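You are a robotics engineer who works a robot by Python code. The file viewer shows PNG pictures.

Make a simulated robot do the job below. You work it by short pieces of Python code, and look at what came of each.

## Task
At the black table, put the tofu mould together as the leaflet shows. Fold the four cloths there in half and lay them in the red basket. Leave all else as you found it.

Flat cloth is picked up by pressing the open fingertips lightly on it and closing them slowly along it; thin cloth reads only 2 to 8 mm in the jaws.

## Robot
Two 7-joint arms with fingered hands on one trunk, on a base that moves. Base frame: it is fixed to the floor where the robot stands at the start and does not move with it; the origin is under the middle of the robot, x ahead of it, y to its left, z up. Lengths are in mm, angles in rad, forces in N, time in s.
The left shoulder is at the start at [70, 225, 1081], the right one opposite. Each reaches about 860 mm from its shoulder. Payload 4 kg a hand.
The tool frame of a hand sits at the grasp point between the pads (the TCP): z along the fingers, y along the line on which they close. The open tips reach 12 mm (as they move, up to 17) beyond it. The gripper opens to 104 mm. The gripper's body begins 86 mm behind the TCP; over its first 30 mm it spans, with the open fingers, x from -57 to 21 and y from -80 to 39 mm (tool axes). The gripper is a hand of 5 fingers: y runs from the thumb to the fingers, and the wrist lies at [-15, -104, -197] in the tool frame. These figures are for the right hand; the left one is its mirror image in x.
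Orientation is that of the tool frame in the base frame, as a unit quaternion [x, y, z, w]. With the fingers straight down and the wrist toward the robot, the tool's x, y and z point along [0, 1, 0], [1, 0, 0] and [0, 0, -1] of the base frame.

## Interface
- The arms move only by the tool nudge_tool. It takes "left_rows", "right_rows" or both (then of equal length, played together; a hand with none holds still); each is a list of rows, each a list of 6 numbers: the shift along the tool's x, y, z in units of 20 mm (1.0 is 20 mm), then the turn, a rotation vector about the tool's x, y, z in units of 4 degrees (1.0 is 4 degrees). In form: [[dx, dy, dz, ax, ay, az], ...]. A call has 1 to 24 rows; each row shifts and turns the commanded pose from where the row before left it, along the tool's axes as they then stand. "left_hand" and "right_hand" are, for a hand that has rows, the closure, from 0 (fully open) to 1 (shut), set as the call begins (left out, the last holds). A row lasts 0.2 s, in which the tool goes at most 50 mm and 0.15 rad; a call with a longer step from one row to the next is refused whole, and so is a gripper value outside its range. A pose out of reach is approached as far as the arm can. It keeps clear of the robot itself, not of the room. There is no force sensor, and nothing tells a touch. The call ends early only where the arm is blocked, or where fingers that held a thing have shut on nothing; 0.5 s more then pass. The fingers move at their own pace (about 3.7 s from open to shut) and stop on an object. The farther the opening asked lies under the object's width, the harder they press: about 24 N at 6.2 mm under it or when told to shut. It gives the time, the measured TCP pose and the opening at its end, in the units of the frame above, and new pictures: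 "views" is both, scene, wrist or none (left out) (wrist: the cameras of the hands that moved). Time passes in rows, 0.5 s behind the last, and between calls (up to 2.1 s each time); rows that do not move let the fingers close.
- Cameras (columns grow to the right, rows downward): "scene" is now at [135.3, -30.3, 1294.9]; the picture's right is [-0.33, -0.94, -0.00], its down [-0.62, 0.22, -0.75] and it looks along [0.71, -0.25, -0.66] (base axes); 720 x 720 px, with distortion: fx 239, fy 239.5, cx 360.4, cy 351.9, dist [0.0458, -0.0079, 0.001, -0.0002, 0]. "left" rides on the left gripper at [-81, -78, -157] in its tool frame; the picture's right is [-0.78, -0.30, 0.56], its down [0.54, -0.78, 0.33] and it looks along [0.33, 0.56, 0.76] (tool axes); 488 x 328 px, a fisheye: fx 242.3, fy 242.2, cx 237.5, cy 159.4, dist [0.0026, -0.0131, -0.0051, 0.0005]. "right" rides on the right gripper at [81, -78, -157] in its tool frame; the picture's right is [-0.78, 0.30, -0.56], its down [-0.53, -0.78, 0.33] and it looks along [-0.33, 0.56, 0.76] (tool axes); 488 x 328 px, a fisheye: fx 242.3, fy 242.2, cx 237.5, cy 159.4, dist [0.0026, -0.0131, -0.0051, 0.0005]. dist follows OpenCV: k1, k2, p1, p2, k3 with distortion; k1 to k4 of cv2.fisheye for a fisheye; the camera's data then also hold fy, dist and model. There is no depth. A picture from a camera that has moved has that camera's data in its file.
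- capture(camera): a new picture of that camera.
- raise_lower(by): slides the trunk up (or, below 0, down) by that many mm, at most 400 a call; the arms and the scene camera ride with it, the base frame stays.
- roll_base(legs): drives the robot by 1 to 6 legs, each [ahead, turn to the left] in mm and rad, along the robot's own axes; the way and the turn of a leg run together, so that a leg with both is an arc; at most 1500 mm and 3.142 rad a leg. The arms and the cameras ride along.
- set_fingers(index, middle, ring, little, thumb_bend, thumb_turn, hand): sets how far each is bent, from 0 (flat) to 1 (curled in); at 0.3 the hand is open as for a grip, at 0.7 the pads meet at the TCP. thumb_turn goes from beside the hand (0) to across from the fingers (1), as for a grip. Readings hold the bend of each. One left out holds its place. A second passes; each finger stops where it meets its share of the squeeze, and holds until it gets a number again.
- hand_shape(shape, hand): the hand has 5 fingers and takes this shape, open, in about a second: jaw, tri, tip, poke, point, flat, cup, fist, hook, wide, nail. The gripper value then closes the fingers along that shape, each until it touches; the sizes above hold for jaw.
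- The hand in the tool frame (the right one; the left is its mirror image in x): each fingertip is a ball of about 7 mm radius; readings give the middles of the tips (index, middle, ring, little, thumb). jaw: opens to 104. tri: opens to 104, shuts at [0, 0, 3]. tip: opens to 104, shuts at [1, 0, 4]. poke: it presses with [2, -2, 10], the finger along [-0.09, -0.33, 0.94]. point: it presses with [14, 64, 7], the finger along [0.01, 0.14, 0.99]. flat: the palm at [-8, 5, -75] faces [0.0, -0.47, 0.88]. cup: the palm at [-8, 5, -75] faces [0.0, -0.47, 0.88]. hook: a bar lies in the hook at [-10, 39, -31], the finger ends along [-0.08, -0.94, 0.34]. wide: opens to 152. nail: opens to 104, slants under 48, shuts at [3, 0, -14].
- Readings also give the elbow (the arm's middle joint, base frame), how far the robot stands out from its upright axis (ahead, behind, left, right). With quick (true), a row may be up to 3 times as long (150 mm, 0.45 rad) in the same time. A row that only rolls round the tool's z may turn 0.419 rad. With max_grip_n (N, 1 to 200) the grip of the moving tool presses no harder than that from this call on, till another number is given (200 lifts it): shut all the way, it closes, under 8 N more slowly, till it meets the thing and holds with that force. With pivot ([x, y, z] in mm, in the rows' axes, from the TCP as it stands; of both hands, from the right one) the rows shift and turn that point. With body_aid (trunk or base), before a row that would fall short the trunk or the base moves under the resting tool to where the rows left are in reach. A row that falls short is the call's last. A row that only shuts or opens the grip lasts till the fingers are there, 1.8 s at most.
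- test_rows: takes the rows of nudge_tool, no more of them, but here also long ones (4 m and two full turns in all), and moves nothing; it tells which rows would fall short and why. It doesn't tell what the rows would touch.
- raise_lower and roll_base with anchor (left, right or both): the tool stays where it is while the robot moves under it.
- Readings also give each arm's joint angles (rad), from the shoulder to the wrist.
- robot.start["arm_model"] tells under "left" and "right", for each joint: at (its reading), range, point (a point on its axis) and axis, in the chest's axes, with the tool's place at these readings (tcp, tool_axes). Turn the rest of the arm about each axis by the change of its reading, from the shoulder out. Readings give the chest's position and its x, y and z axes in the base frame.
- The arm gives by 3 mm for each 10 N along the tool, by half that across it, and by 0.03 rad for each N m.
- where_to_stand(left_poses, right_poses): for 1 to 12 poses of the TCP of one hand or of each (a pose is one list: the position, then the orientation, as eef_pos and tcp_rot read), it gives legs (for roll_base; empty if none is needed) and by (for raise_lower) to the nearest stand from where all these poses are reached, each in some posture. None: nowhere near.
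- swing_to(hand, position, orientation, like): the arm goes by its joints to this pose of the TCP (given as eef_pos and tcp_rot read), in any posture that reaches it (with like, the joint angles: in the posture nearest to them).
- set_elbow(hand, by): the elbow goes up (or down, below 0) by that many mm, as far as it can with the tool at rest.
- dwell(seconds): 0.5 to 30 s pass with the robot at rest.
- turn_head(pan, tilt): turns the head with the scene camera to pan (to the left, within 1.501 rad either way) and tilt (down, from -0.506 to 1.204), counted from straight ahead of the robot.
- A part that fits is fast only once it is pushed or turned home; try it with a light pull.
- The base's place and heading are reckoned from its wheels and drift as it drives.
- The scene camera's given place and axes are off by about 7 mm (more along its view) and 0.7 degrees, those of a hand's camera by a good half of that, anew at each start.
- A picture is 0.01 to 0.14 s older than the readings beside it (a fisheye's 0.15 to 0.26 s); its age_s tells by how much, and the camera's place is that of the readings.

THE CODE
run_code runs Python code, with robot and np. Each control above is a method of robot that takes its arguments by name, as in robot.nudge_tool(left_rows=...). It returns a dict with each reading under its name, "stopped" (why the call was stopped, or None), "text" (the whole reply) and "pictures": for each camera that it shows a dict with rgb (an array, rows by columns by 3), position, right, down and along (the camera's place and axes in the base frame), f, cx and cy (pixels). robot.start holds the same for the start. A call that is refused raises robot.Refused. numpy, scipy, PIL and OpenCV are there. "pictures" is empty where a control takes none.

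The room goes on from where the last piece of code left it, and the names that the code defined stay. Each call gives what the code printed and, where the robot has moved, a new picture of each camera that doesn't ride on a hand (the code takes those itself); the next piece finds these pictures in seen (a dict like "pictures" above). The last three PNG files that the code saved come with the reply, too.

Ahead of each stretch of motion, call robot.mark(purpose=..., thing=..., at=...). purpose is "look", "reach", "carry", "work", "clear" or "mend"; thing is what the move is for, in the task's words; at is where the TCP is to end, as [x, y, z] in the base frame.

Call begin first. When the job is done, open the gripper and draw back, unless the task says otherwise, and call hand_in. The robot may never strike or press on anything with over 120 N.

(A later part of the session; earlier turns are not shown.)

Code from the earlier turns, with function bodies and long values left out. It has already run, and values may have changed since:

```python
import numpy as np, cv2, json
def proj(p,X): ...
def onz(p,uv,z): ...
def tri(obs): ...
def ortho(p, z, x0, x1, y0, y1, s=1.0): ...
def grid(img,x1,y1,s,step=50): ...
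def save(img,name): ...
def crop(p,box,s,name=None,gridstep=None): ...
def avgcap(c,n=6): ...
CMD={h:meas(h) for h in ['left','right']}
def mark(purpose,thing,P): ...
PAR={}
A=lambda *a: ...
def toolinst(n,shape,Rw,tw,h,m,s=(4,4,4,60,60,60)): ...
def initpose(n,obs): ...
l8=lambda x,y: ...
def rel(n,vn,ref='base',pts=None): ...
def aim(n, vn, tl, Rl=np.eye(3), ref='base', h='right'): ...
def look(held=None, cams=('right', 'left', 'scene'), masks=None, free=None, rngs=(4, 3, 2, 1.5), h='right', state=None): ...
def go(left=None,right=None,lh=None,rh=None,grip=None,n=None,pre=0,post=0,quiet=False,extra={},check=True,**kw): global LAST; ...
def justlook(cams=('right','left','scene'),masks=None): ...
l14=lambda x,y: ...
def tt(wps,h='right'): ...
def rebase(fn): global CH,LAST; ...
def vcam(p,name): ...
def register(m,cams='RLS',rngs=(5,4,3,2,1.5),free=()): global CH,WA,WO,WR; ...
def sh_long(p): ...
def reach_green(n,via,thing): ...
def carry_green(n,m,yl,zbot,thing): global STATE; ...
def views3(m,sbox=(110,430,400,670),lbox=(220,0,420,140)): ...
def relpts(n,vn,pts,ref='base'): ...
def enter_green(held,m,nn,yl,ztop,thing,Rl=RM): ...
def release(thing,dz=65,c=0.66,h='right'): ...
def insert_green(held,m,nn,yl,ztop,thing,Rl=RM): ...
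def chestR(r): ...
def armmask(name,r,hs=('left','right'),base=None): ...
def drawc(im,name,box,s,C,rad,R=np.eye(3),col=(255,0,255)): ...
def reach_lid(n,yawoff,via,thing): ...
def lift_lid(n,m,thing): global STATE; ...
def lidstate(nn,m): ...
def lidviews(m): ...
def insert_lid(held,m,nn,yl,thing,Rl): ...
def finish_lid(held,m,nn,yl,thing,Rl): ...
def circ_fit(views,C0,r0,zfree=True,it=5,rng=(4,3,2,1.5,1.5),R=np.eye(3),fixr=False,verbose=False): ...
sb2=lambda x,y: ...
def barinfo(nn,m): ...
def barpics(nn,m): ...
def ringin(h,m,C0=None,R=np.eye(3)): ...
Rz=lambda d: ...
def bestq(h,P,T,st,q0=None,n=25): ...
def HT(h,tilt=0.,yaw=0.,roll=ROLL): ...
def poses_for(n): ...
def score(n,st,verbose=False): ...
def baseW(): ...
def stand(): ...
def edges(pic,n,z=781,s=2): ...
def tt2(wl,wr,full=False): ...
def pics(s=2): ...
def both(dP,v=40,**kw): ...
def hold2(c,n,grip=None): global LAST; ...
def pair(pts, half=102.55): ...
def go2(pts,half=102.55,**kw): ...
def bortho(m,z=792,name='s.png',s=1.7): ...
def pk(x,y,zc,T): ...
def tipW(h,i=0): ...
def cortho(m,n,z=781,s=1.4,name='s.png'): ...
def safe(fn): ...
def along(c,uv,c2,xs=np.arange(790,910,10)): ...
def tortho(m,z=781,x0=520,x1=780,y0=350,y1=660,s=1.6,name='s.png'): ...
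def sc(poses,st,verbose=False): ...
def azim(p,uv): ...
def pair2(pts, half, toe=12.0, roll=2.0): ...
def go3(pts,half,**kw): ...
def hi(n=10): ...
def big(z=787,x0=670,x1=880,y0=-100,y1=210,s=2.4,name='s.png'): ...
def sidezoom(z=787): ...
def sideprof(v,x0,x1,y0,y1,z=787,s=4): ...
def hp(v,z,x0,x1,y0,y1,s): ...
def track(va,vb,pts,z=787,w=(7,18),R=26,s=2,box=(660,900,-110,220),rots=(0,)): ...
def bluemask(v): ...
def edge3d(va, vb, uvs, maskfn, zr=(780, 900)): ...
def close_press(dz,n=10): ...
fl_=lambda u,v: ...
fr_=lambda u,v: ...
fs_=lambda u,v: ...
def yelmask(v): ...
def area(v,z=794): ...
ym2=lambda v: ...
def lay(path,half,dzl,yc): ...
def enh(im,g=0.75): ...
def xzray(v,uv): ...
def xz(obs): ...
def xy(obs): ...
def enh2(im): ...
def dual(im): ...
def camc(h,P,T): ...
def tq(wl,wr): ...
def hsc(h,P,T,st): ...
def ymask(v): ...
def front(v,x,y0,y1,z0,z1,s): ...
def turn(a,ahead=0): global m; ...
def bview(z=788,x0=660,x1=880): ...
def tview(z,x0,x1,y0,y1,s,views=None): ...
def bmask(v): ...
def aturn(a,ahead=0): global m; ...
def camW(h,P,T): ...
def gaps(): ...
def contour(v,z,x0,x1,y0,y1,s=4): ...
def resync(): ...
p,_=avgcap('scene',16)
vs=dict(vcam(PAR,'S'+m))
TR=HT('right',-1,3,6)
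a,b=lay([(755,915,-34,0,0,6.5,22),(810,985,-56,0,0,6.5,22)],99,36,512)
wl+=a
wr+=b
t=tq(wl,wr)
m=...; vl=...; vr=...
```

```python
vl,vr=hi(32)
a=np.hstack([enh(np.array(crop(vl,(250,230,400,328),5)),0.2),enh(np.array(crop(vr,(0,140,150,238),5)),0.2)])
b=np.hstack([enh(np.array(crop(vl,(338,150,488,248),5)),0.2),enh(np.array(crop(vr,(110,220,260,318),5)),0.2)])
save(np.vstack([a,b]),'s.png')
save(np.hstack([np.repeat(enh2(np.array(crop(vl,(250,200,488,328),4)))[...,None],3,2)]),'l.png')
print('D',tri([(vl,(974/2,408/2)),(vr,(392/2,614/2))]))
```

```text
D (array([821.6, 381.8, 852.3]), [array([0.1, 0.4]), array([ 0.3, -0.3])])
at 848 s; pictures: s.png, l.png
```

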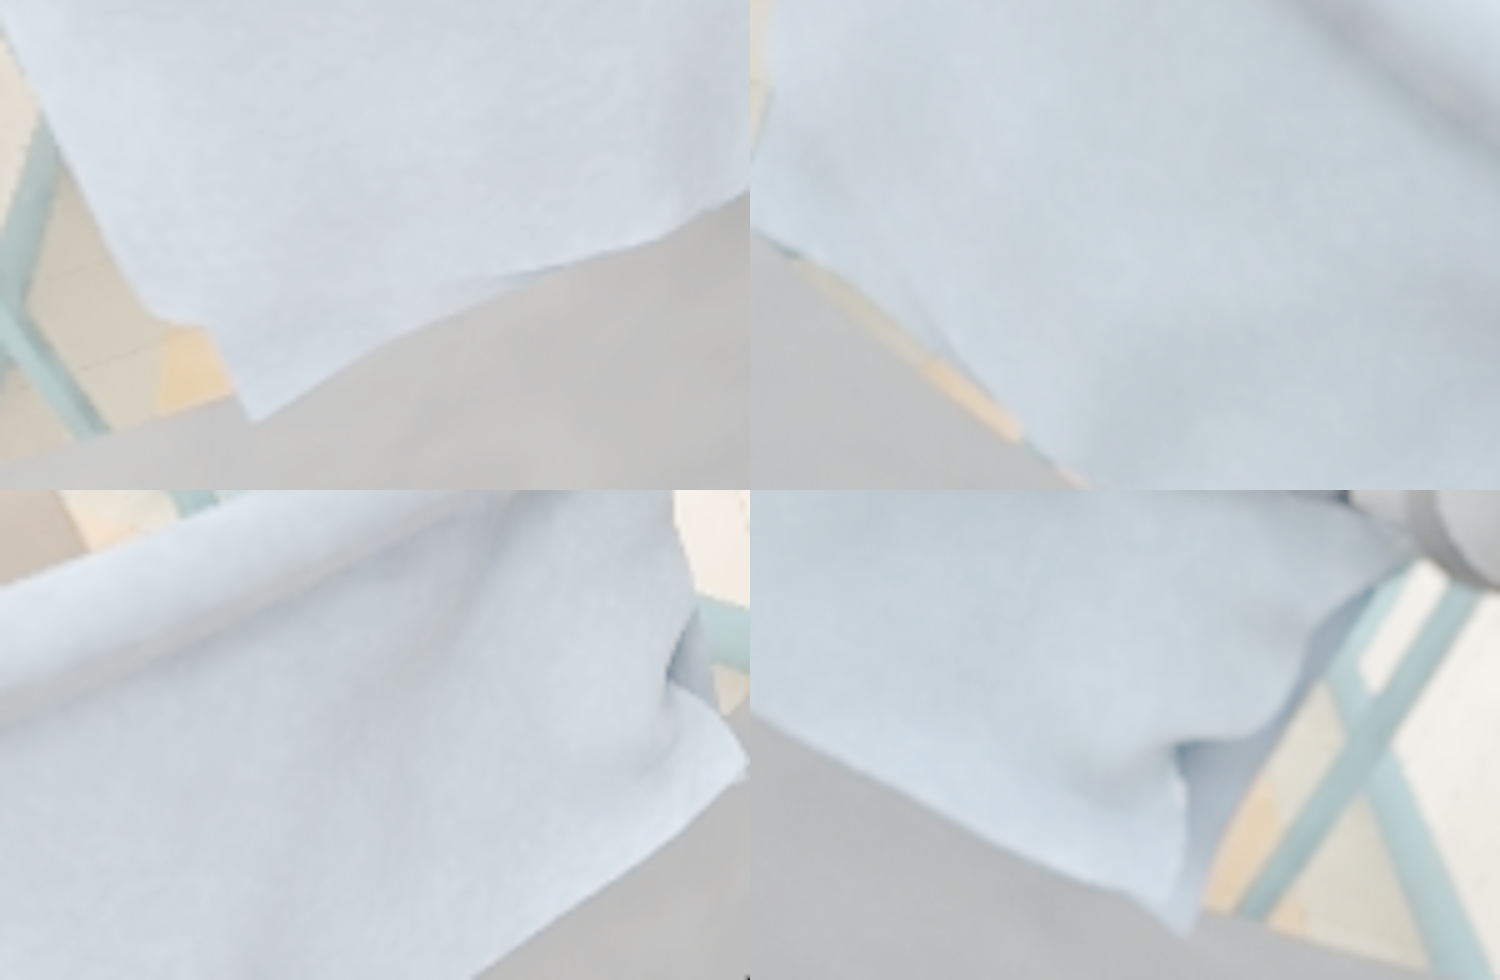

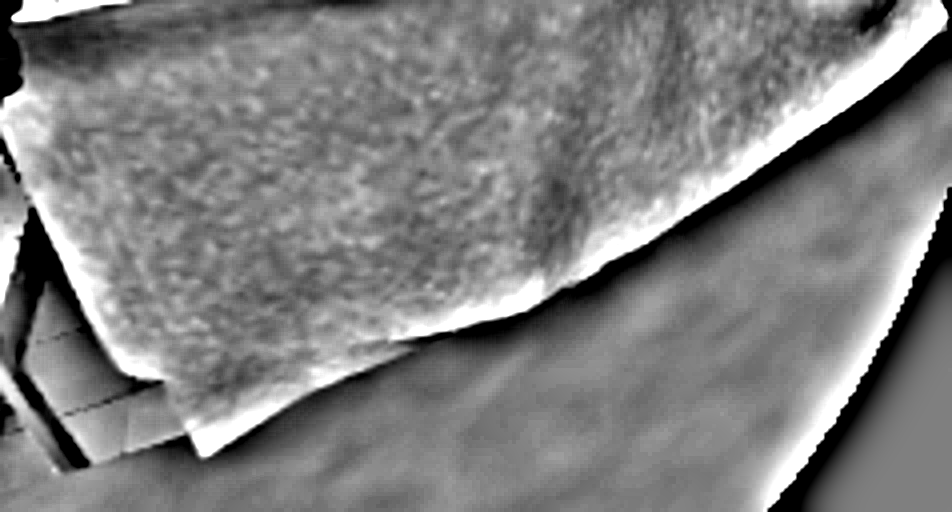

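```python
DZ=32
wl,wr=lay([(800,1005,-42,6,0,6.5,20)],99,DZ,490)
mark('carry','blue cloth',A(860,62,985))
print(tq(wl,wr))
r=safe(lambda: go(left=wl,right=wr,quiet=True))
turn(-0.37)
gaps()
wl,wr=lay([(820,170,1000,-42,-6,0,6.5,25)[0:1]+(1000,-42,-6,0,6.5,25)],99,DZ,170)
a,b=lay([(880,985,-42,0,0,6.5,22)],99,DZ,62); wl+=a; wr+=b
print(tq(wl,wr))
```

```text
every row is in reach
None [415.8, -358.1, -0.072] [ 185.9  446.8 1232.5]
{'S242': (560, 0.34)}
{'S242': (562, 0.33)}
odo.x=0.61(0.67) odo.y=-0.19(0.64) odo.c=-4.52(1.13) 
 n_right_242 [0. 0. 0. 0. 0. 0.] +- [0 0 0 0 0 0] 
 n_left_242 [0. 0. 0. 0. 0. 0.] +- [0 0 0 0 0 0] 
 n_S242 [ 0.   0.   0.   0.2  0.3 -0.3] +- [0.4 0.4 0.4 0.8 0.7 0.8] 
[ 186.5  446.6  -21.1 1232.5] {'left': array([ 801.4,  362.2, 1020.8]), 'right': array([749.2, 170.9, 986.2])} sep 201.3
left gap idx 10.7 mid 10.4 open 0.0 [[-7.1, -3.5, 1.8], [9.3, -3.8, 2.3], [-0.6, -14.2, 1.8]]
right gap idx 8.4 mid 11.0 open 0.0 [[8.6, 0.5, 3.8], [-7.8, 3.1, 3.2], [-1.6, -7.9, 4.1]]
every row is in reach
at 851 s; pictures: scene
```

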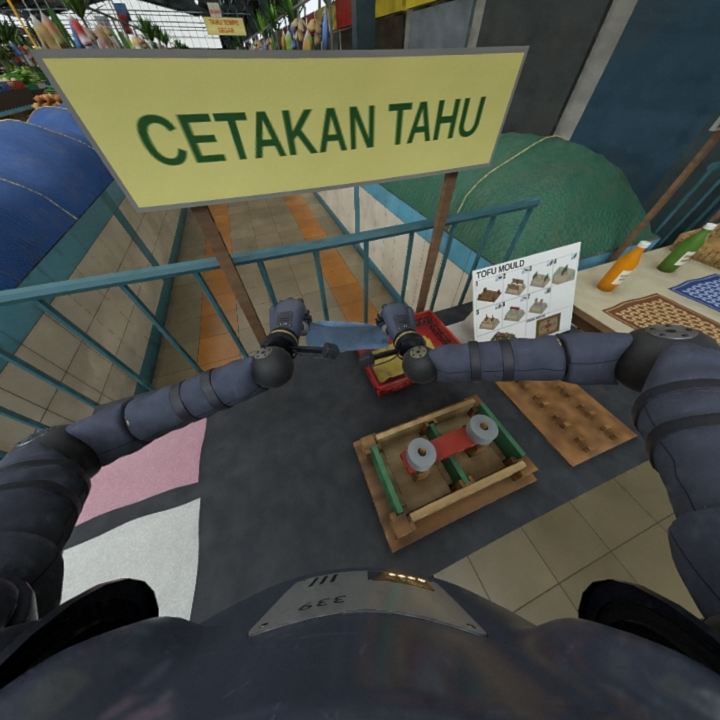

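```python
wl,wr=lay([(820,1000,-42,-6,0,6.5,25)],99,DZ,170)
a,b=lay([(893,975,-42,0,0,6.5,22)],99,DZ,68); wl+=a; wr+=b
t=tq(wl,wr); print(t)
if 'every' in t:
    r=safe(lambda: go(left=wl,right=wr,post=2))
    gaps(); m=pics(); vl,vr=hi(12)
    p,_=avgcap('scene',16); vs=dict(vcam(PAR,'S'+m)); vs['rgb']=p['rgb']
    c=proj(vs,A(890,68,900)[None])[0]
    save(enh(np.array(crop(vs,(int(c[0])-60,int(c[1])-45,int(c[0])+60,int(c[1])+55),8)),0.7),'s.png')
```

```text
every row is in reach
t 854.0 stopped None
left P [892.1 166.8 991.7] err [-0.9 -0.2  0.7] rot err(deg,W) [0.03, 0.1, -0.21] open 0.0 q [1.03, -0.03, -1.18, 1.03, -0.45, -1.23, 1.56] elbow [ 590.  501. 1070.]
right P [892.3 -30.5 957.9] err [-0.7  0.5 -1.1] rot err(deg,W) [-0.01, 0.13, -0.12] open 0.0 q [1.03, 0.36, -0.84, 0.65, -0.95, 0.32, 1.85] elbow [ 390.   16. 1082.]
left gap idx 10.7 mid 8.3 open 0.0 [[-7.1, -3.5, 1.8], [8.8, -5.9, 1.6], [-0.6, -14.2, 1.8]]
right gap idx 8.4 mid 11.0 open 0.0 [[8.6, 0.5, 3.8], [-7.8, 3.1, 3.2], [-1.6, -7.9, 4.1]]
at 855 s; pictures: scene, l.png, r.png, s.png
```

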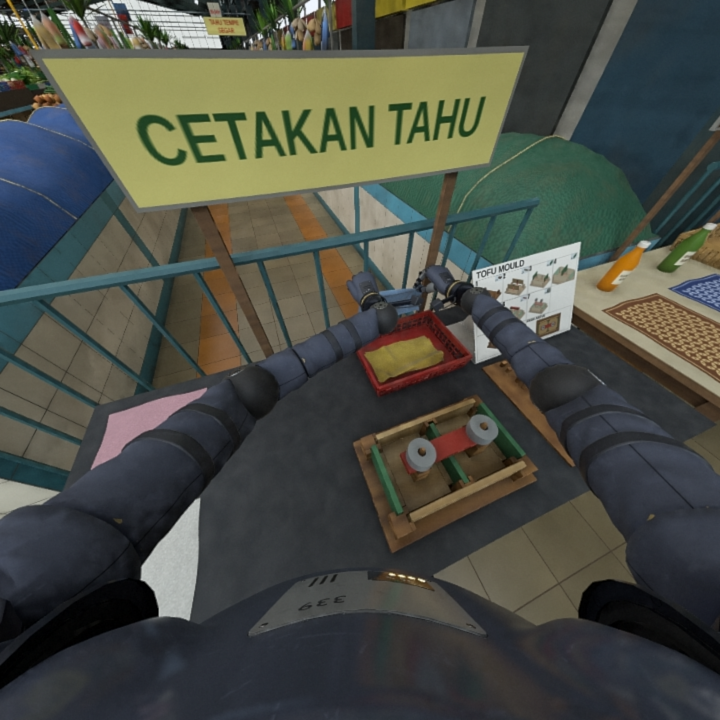

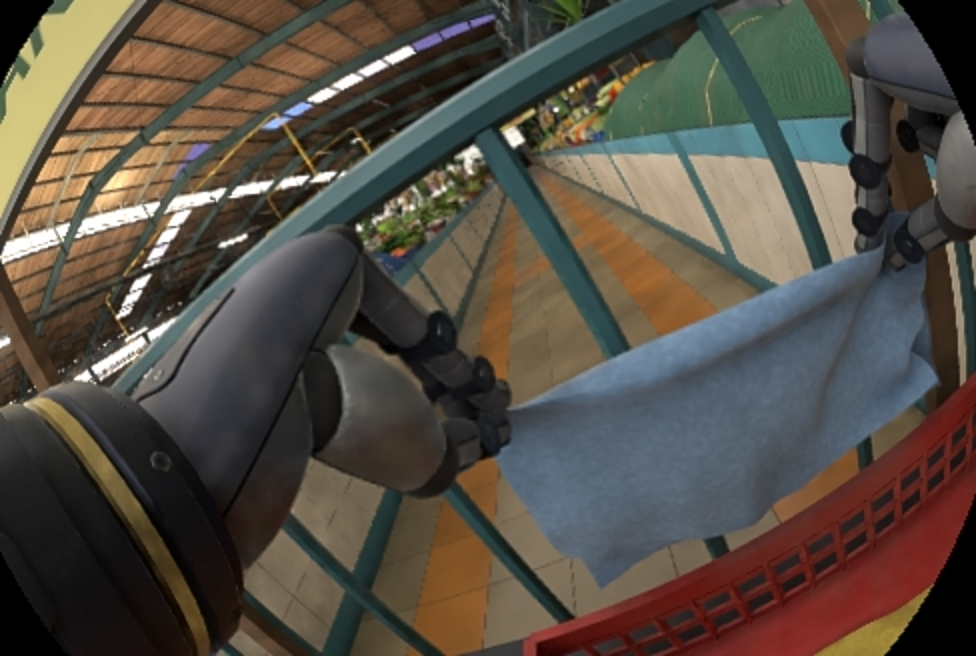

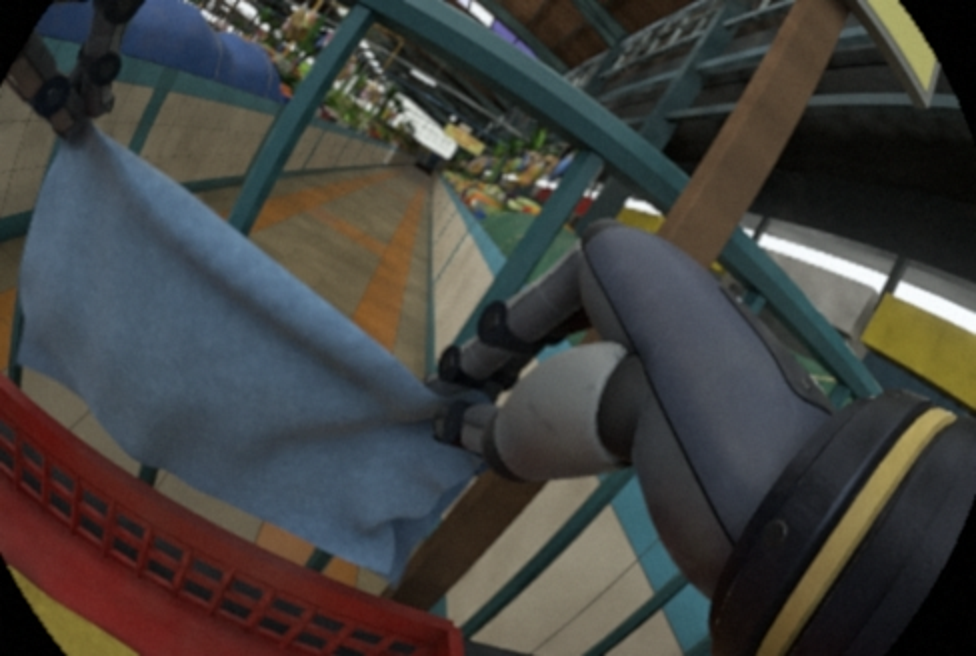

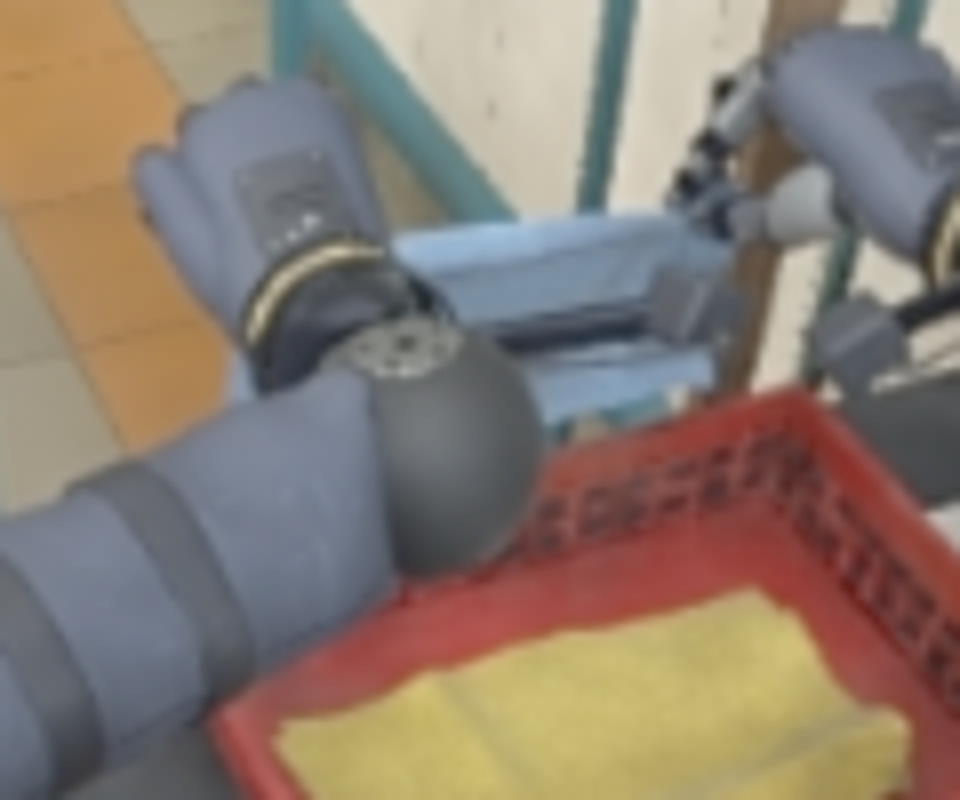

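```python
print('D',tri([(vl,(938/2,384/2)),(vr,(392/2,585/2))])); print('B',tri([(vl,(602/2,587/2)),(vr,(18/2,365/2))]))
print('dip',tri([(vl,(752/2,523/2)),(vr,(128/2,455/2))]))
for uv,v in (((526,641),vl),((750,542),vl),((900,445),vl),((100,455),vr),((300,575),vr),((460,627),vr)):
    print(onz(v,np.array(uv)/2,840).round(1))
def bpath(pts,half,yc,dl,toe=0,roll=6.5):
    # pts: x,z,tilt,v,a ; a = direction from hem to hands (deg; 90 = hanging, 180 = laid); dl = left hold length minus right
    wl=[];wr=[]
    for x,z,t,v,a in pts:
        o=A(np.cos(np.radians(a)),0,np.sin(np.radians(a)))*dl/2
        wl.append((A(x,yc+half,z)+o,HT('left',t,-toe,roll),v)); wr.append((A(x,yc-half,z)-o,HT('right',t,toe,roll),v))
    return wl,wr
for x in (896,900,905):
    print(x,tq(*bpath([(x,960,-44,10,90),(x,926,-44,10,90)],99,68,32)))
```

```text
D (array([912.9, -69.4, 828.1]), [array([0.2, 0.6]), array([ 0.4, -0.5])])
B (array([910.1, 179.4, 831.5]), [array([0.1, 0.5]), array([ 0.4, -0.4])])
dip (array([888.8,  85. , 851.8]), [array([0.2, 0.7]), array([ 0.5, -0.6])])
[[882.7 226.9 840. ]]
[[887.7  89.5 840. ]]
[[886.4 -12.  840. ]]
[[887.3 100.  840. ]]
[[883.  -13.5 840. ]]
[[ 886.6 -104.9  840. ]]
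896 every row is in reach
900 every row is in reach
905 right hand would fall short: row 6 (row 6: the arm is stretched; short by 9.0 mm and 0.0 rad; the last pose is in reach with the trunk moved by -50.0 mm; with body_aid th
at 855 s; pictures: scene
```

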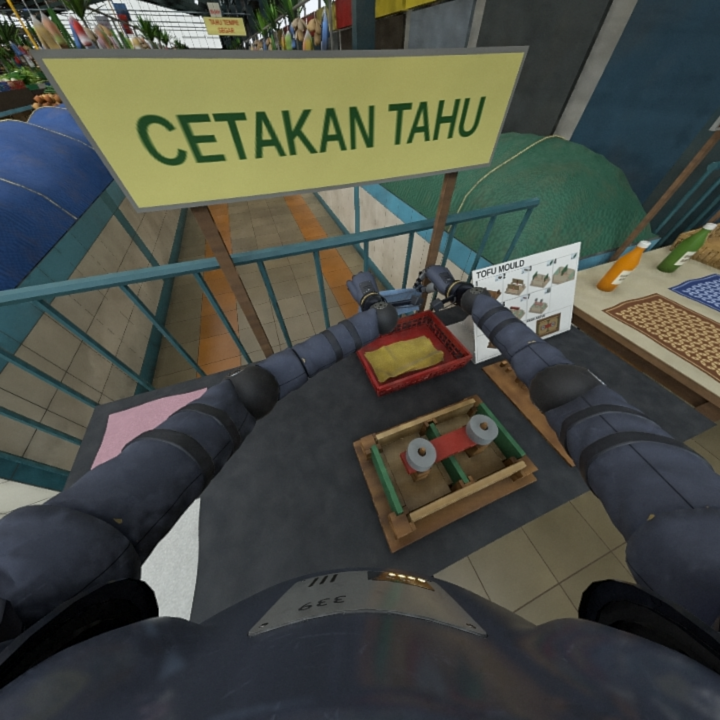

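```python
mark('carry','blue cloth',A(730,68,818))
wl,wr=bpath([(900,966,-45,8,90),(899,930,-45,9,90)],99,68,32)
t=tq(wl,wr); print(t)
if 'every' in t:
    r=safe(lambda: go(left=wl,right=wr,post=1))
    gaps(); m=pics()
```

```text
every row is in reach
t 856.8 stopped None
left P [899.  166.  945.8] err [-0.  -1.  -0.2] rot err(deg,W) [0.02, -0.08, -0.2] open 0.0 q [1.09, -0.05, -1.45, 0.87, -0.4, -1.2, 1.82] elbow [ 592.  491. 1082.]
right P [898.3 -31.4 913.6] err [-0.7 -0.4 -0.4] rot err(deg,W) [0.08, 0.23, -0.16] open 0.0 q [1.07, 0.16, -0.48, 0.21, -0.79, 0.54, 1.27] elbow [ 429.   63. 1091.]
left gap idx 10.7 mid 8.3 open 0.0 [[-7.1, -3.5, 1.8], [8.8, -5.9, 1.6], [-0.6, -14.2, 1.8]]
right gap idx 8.4 mid 11.0 open 0.0 [[8.6, 0.5, 3.8], [-7.8, 3.1, 3.2], [-1.6, -7.9, 4.1]]
at 857 s; pictures: scene, l.png, r.png
```

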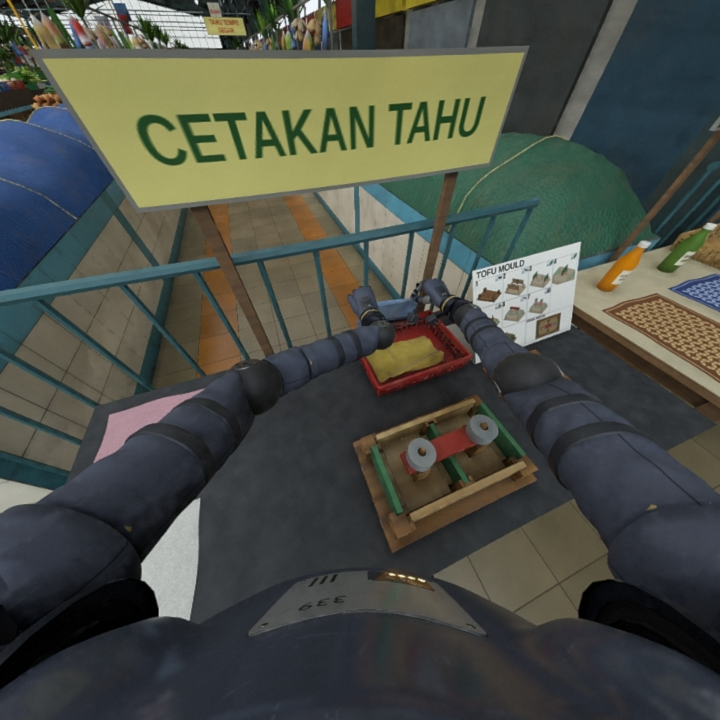

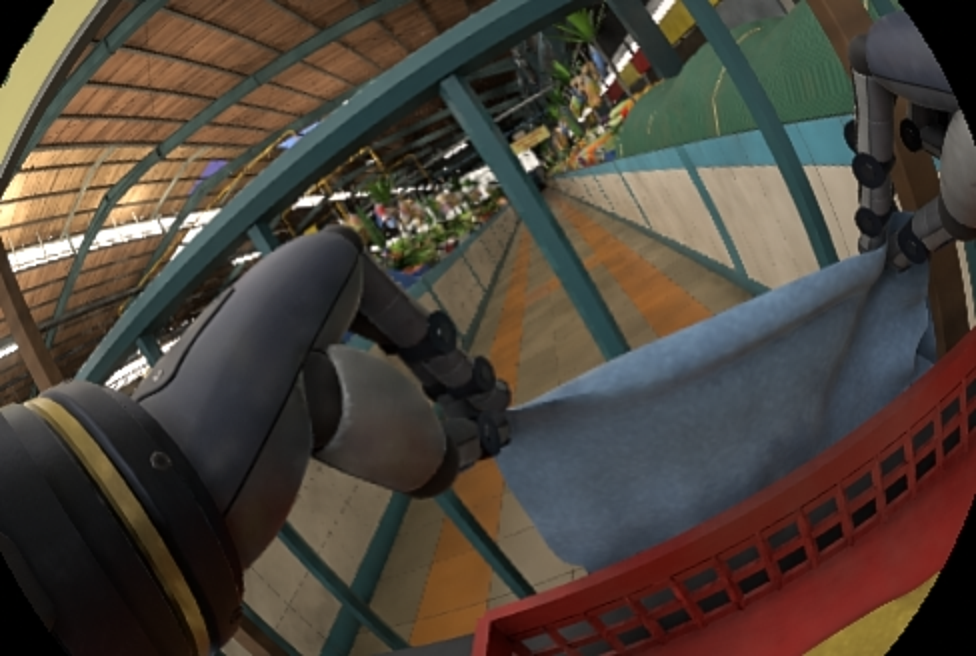

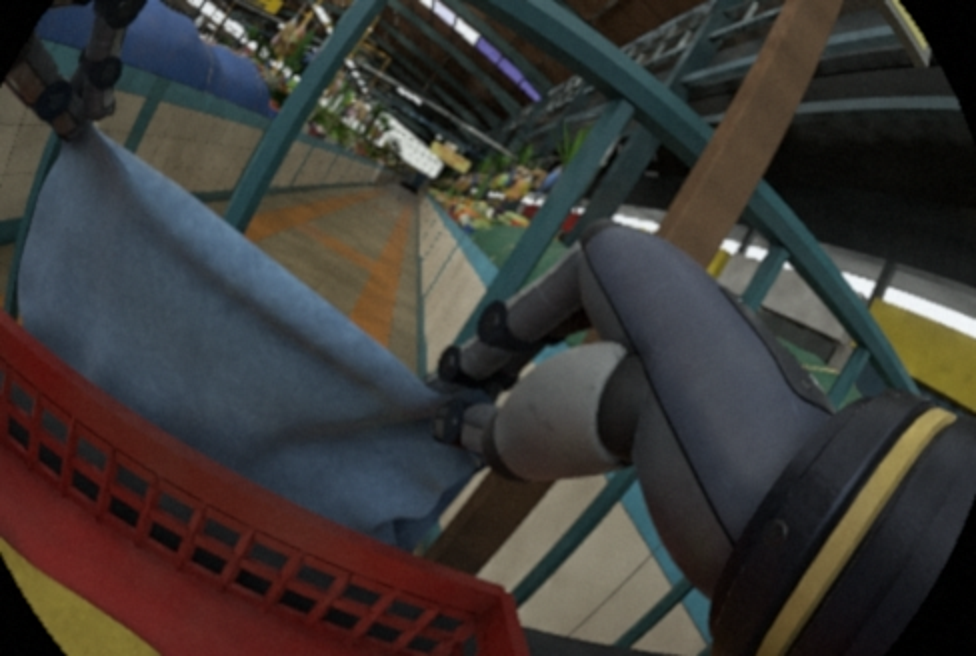

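```python
wl,wr=bpath([(850,901,-36,13,115),(797,866,-27,15,150),(762,839,-18,14,170),(731,819,-10,10,180)],99,68,36)
t=tq(wl,wr); print(t)
if 'every' in t:
    r=safe(lambda: go(left=wl,right=wr,post=1))
    gaps(); m=pics(); vl,vr=hi(8)
    tview(797,640,900,-100,230,2.2)
```

```text
every row is in reach
t 861.3 stopped None
left P [712.7 166.2 818.6] err [-0.3 -0.8 -0.4] rot err(deg,W) [0.09, 0.12, -0.01] open 0.0 q [0.83, -0.03, -1.31, 1.22, -0.03, -1.44, 1.64] elbow [ 553.  512. 1015.]
right P [747.7 -30.9 817.6] err [-1.3  0.1 -1.4] rot err(deg,W) [0.18, 0.06, -0.21] open 0.0 q [1.2, 0.67, -1.72, 1.04, -1.4, 0.28, 3.0] elbow [ 335.  -57. 1133.]
left gap idx 10.5 mid 6.8 open 0.0 [[-7.9, -2.2, 1.8], [8.8, -5.9, 1.6], [-1.2, -12.7, 1.7]]
right gap idx 8.4 mid 12.5 open 0.0 [[8.6, 0.5, 3.8], [-8.1, 4.6, 4.4], [-1.6, -7.9, 4.1]]
at 861 s; pictures: scene, l.png, r.png, s.png
```

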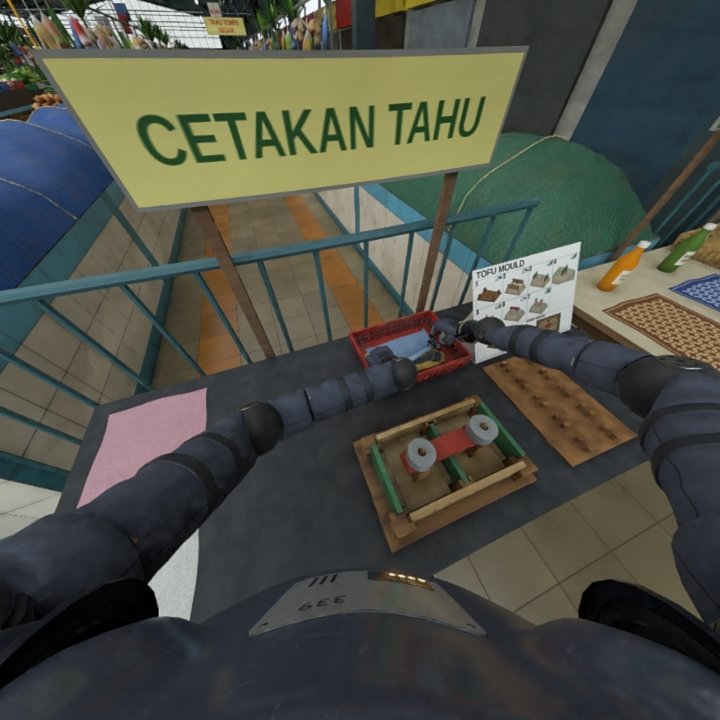

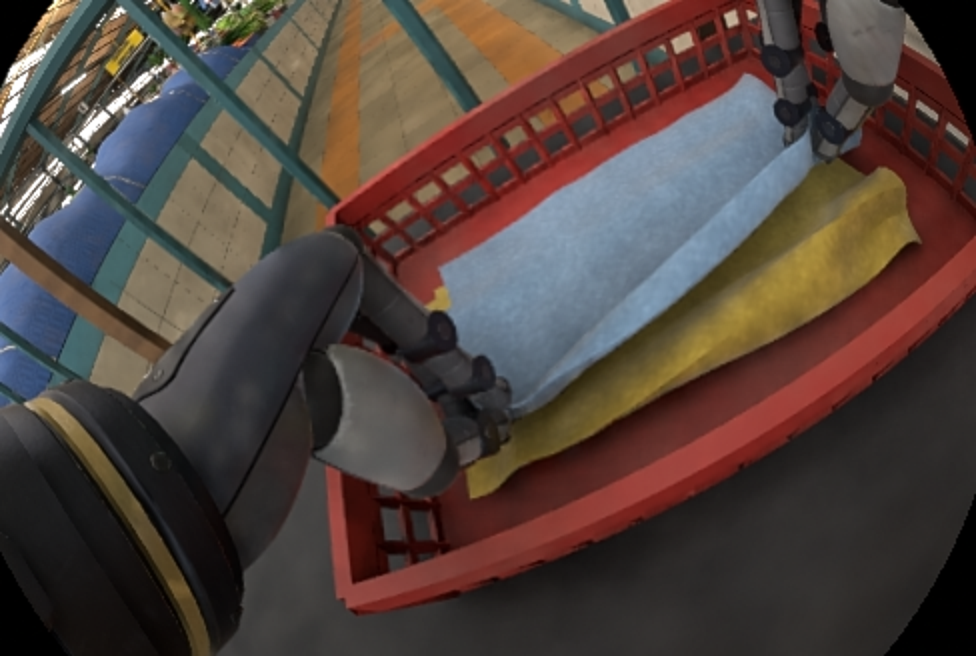

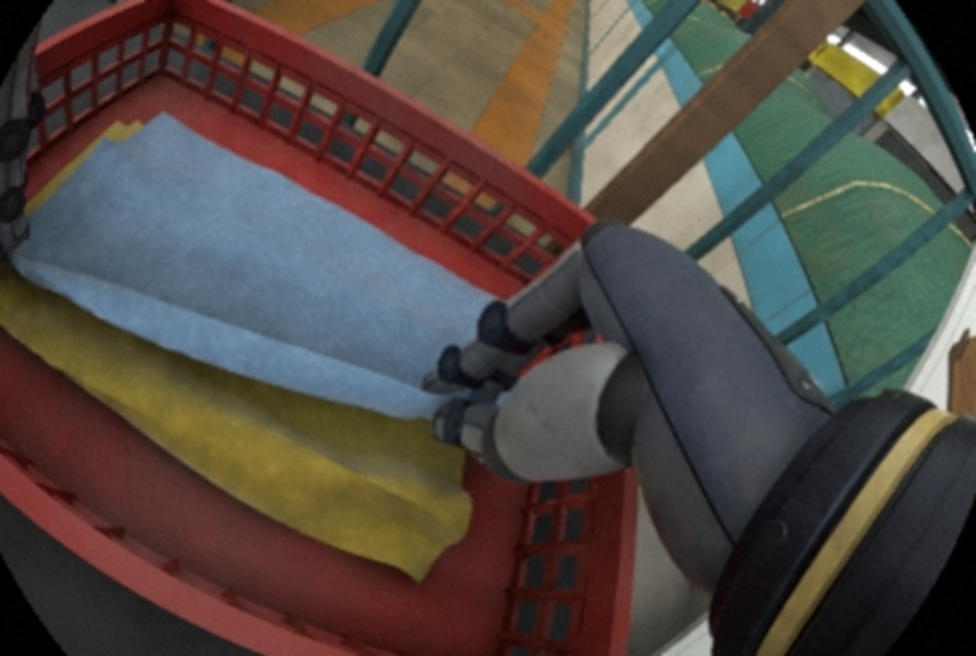

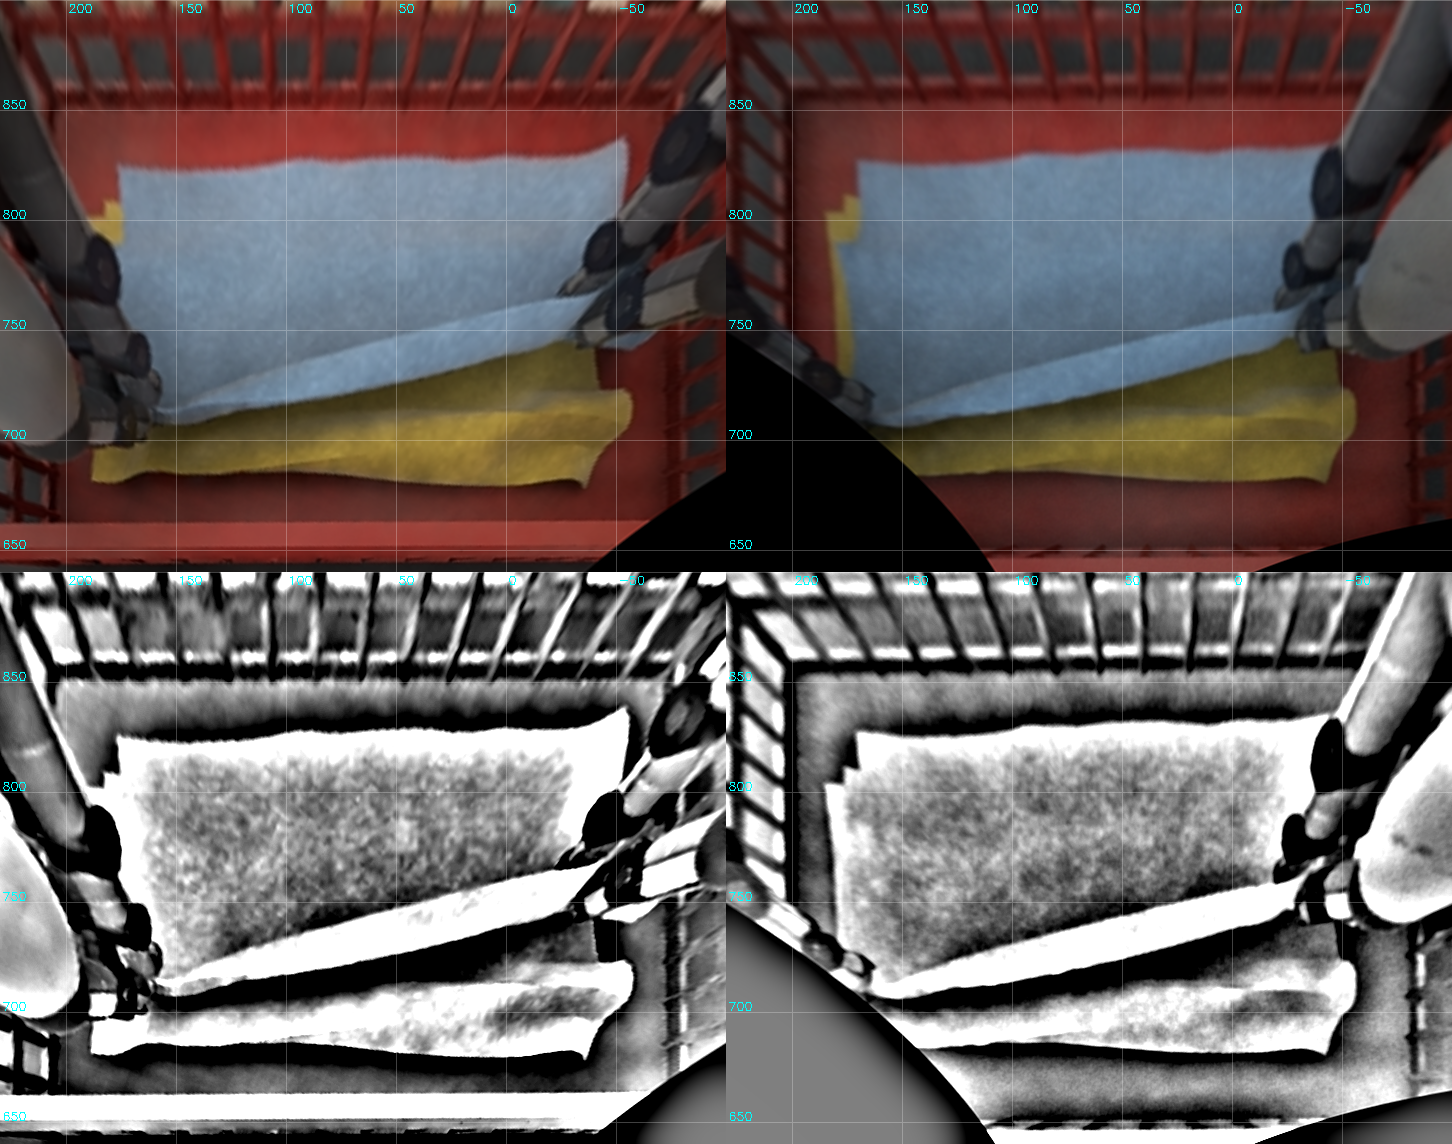

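```python
vl,vr=hi(48)
save(np.hstack([np.array(crop(vr,(20,40,120,130),9)),np.array(crop(vl,(190,110,290,200),9))]),'s.png')
o=ortho(vr,797,740,850,130,210,9)
save(np.hstack([grid(o,850,210,9),grid(np.repeat(enh2(o)[...,None],3,2),850,210,9)]),'l.png')
```

```text
at 861 s; pictures: s.png, l.png
```

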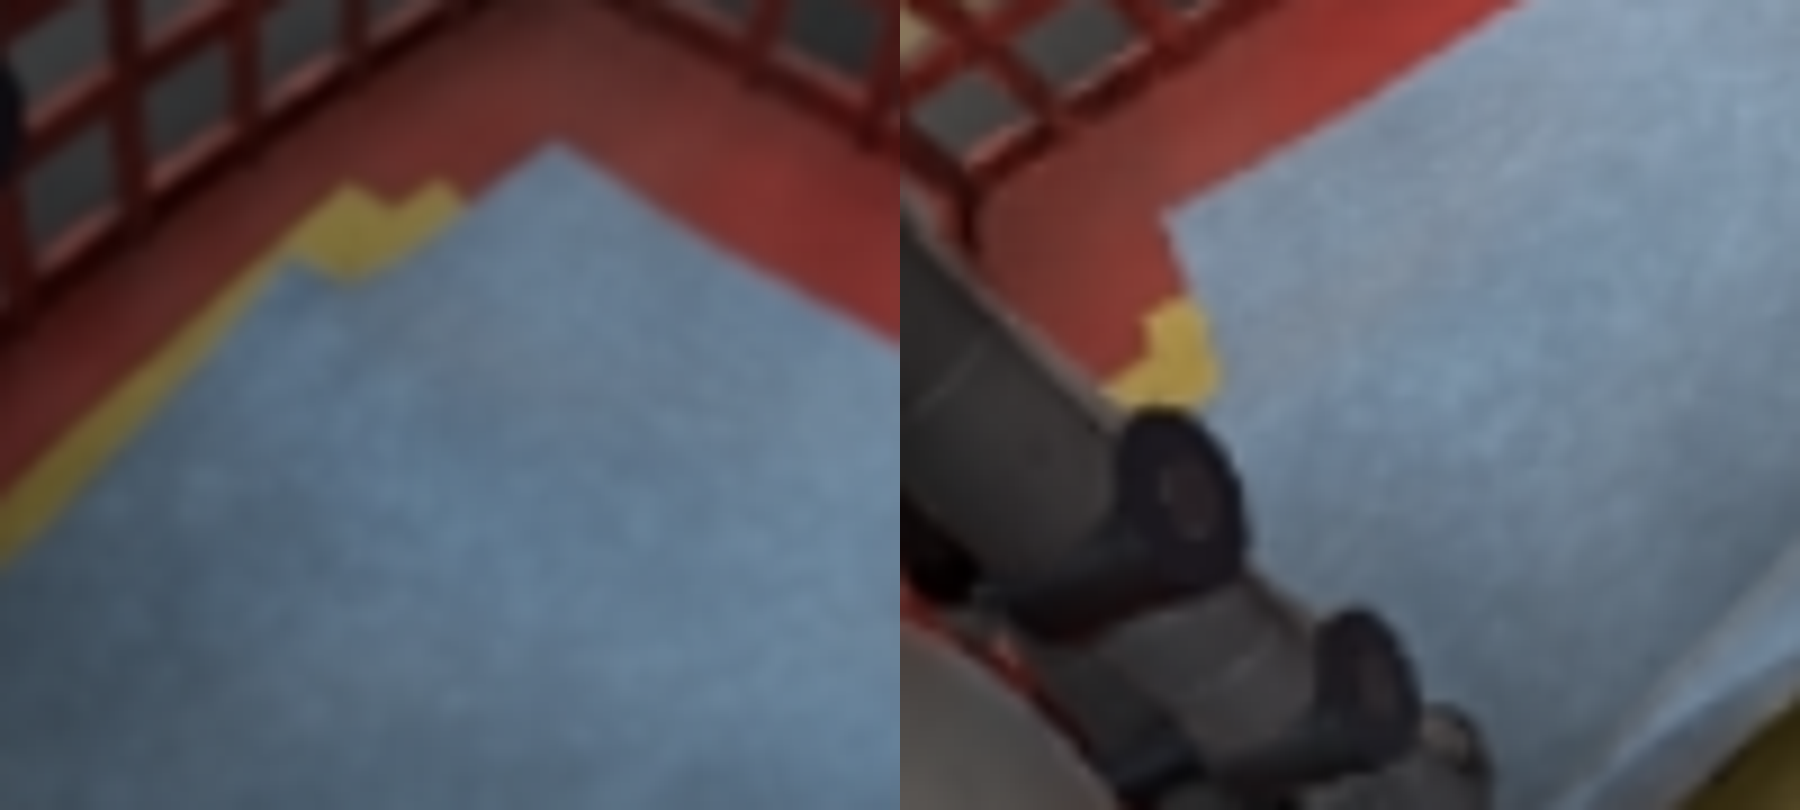

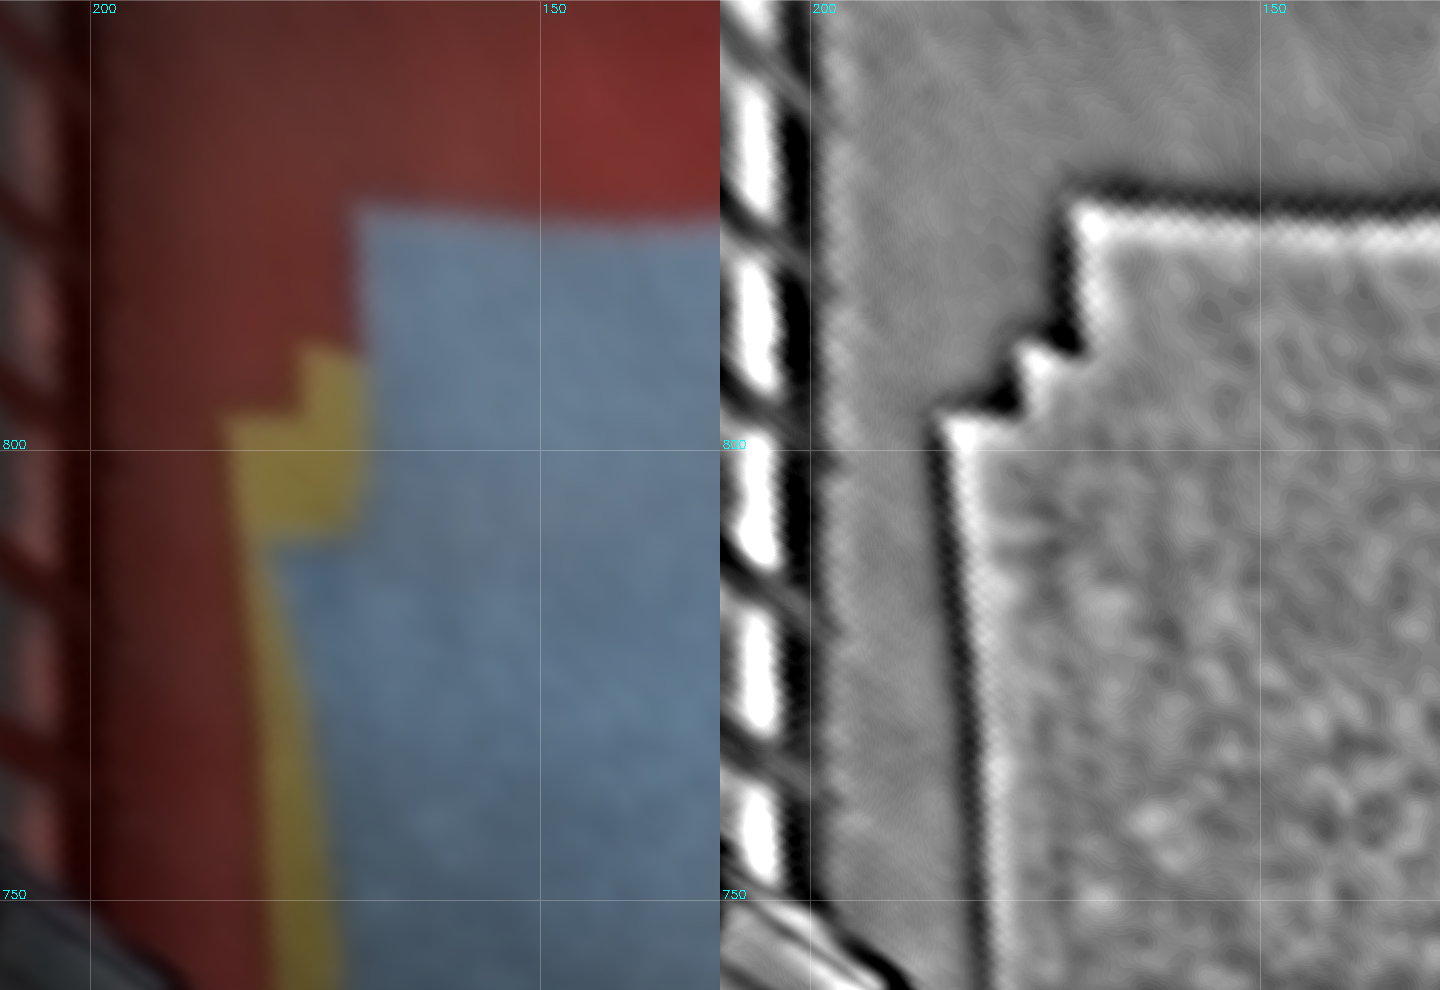

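```python
wl,wr=bpath([(750,865,-20,14,140),(790,935,-34,20,105),(805,985,-42,20,90)],99,68,34)
a,b=bpath([(830,985,-42,32,90)],99,300,34); wl+=a; wr+=b
for yc in (495,480):
    a,b=bpath([(858,965,-40,28,90),(866,922,-34,16,90),(828,874,-24,18,130),(780,827,-15,18,165),(745,803,-10,16,180),(690,800,-9,18,180)],99,yc,36)
    t=tq(wl+a,wr+b); print(yc,t)
    if 'every' in t: break
```

```text
495 every row is in reach
at 861 s; pictures: scene
```

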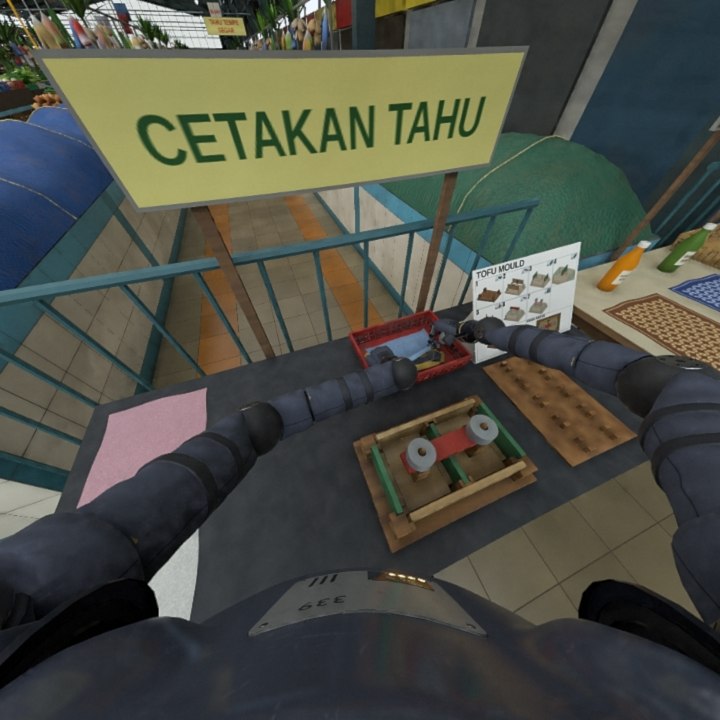

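```python
mark('mend','blue cloth',A(690,495,800))
wl,wr=bpath([(750,865,-20,14,140),(790,935,-34,20,105),(805,985,-42,20,90),],99,68,34)
a,b=bpath([(830,985,-42,30,90)],99,300,34); wl+=a; wr+=b
a,b=bpath([(862,960,-40,26,90)],99,495,34); wl+=a; wr+=b
r=safe(lambda: go(left=wl,right=wr,post=1)); gaps()
m=pics()
print(tq(*bpath([(866,915,-34,14,90),(822,876,-24,16,130),(775,827,-15,18,165),(742,803,-10,16,180),(690,800,-9,18,180)],99,495,36)))
```

```text
t 868.9 stopped None
left P [862.3 593.5 976.7] err [ 0.3 -0.5 -0.3] rot err(deg,W) [0.15, -0.14, -0.2] open 0.0 q [0.86, 1.3, -1.35, 2.05, -0.33, -1.03, 1.91] elbow [ 525.  891. 1166.]
right P [862.5 397.9 943.5] err [0.5 1.9 0.5] rot err(deg,W) [0.17, -0.05, -0.22] open 0.0 q [1.28, -0.06, -1.85, 1.2, -0.2, -0.84, 1.93] elbow [ 475.  134. 1132.]
left gap idx 10.9 mid 8.4 open 0.0 [[-6.7, -3.4, 1.7], [8.8, -5.9, 1.6], [-1.0, -14.3, 1.7]]
right gap idx 8.4 mid 11.3 open 0.0 [[8.6, 0.5, 3.8], [-7.8, 3.4, 3.9], [-1.6, -7.9, 4.1]]
every row is in reach
at 870 s; pictures: scene, l.png, r.png
```

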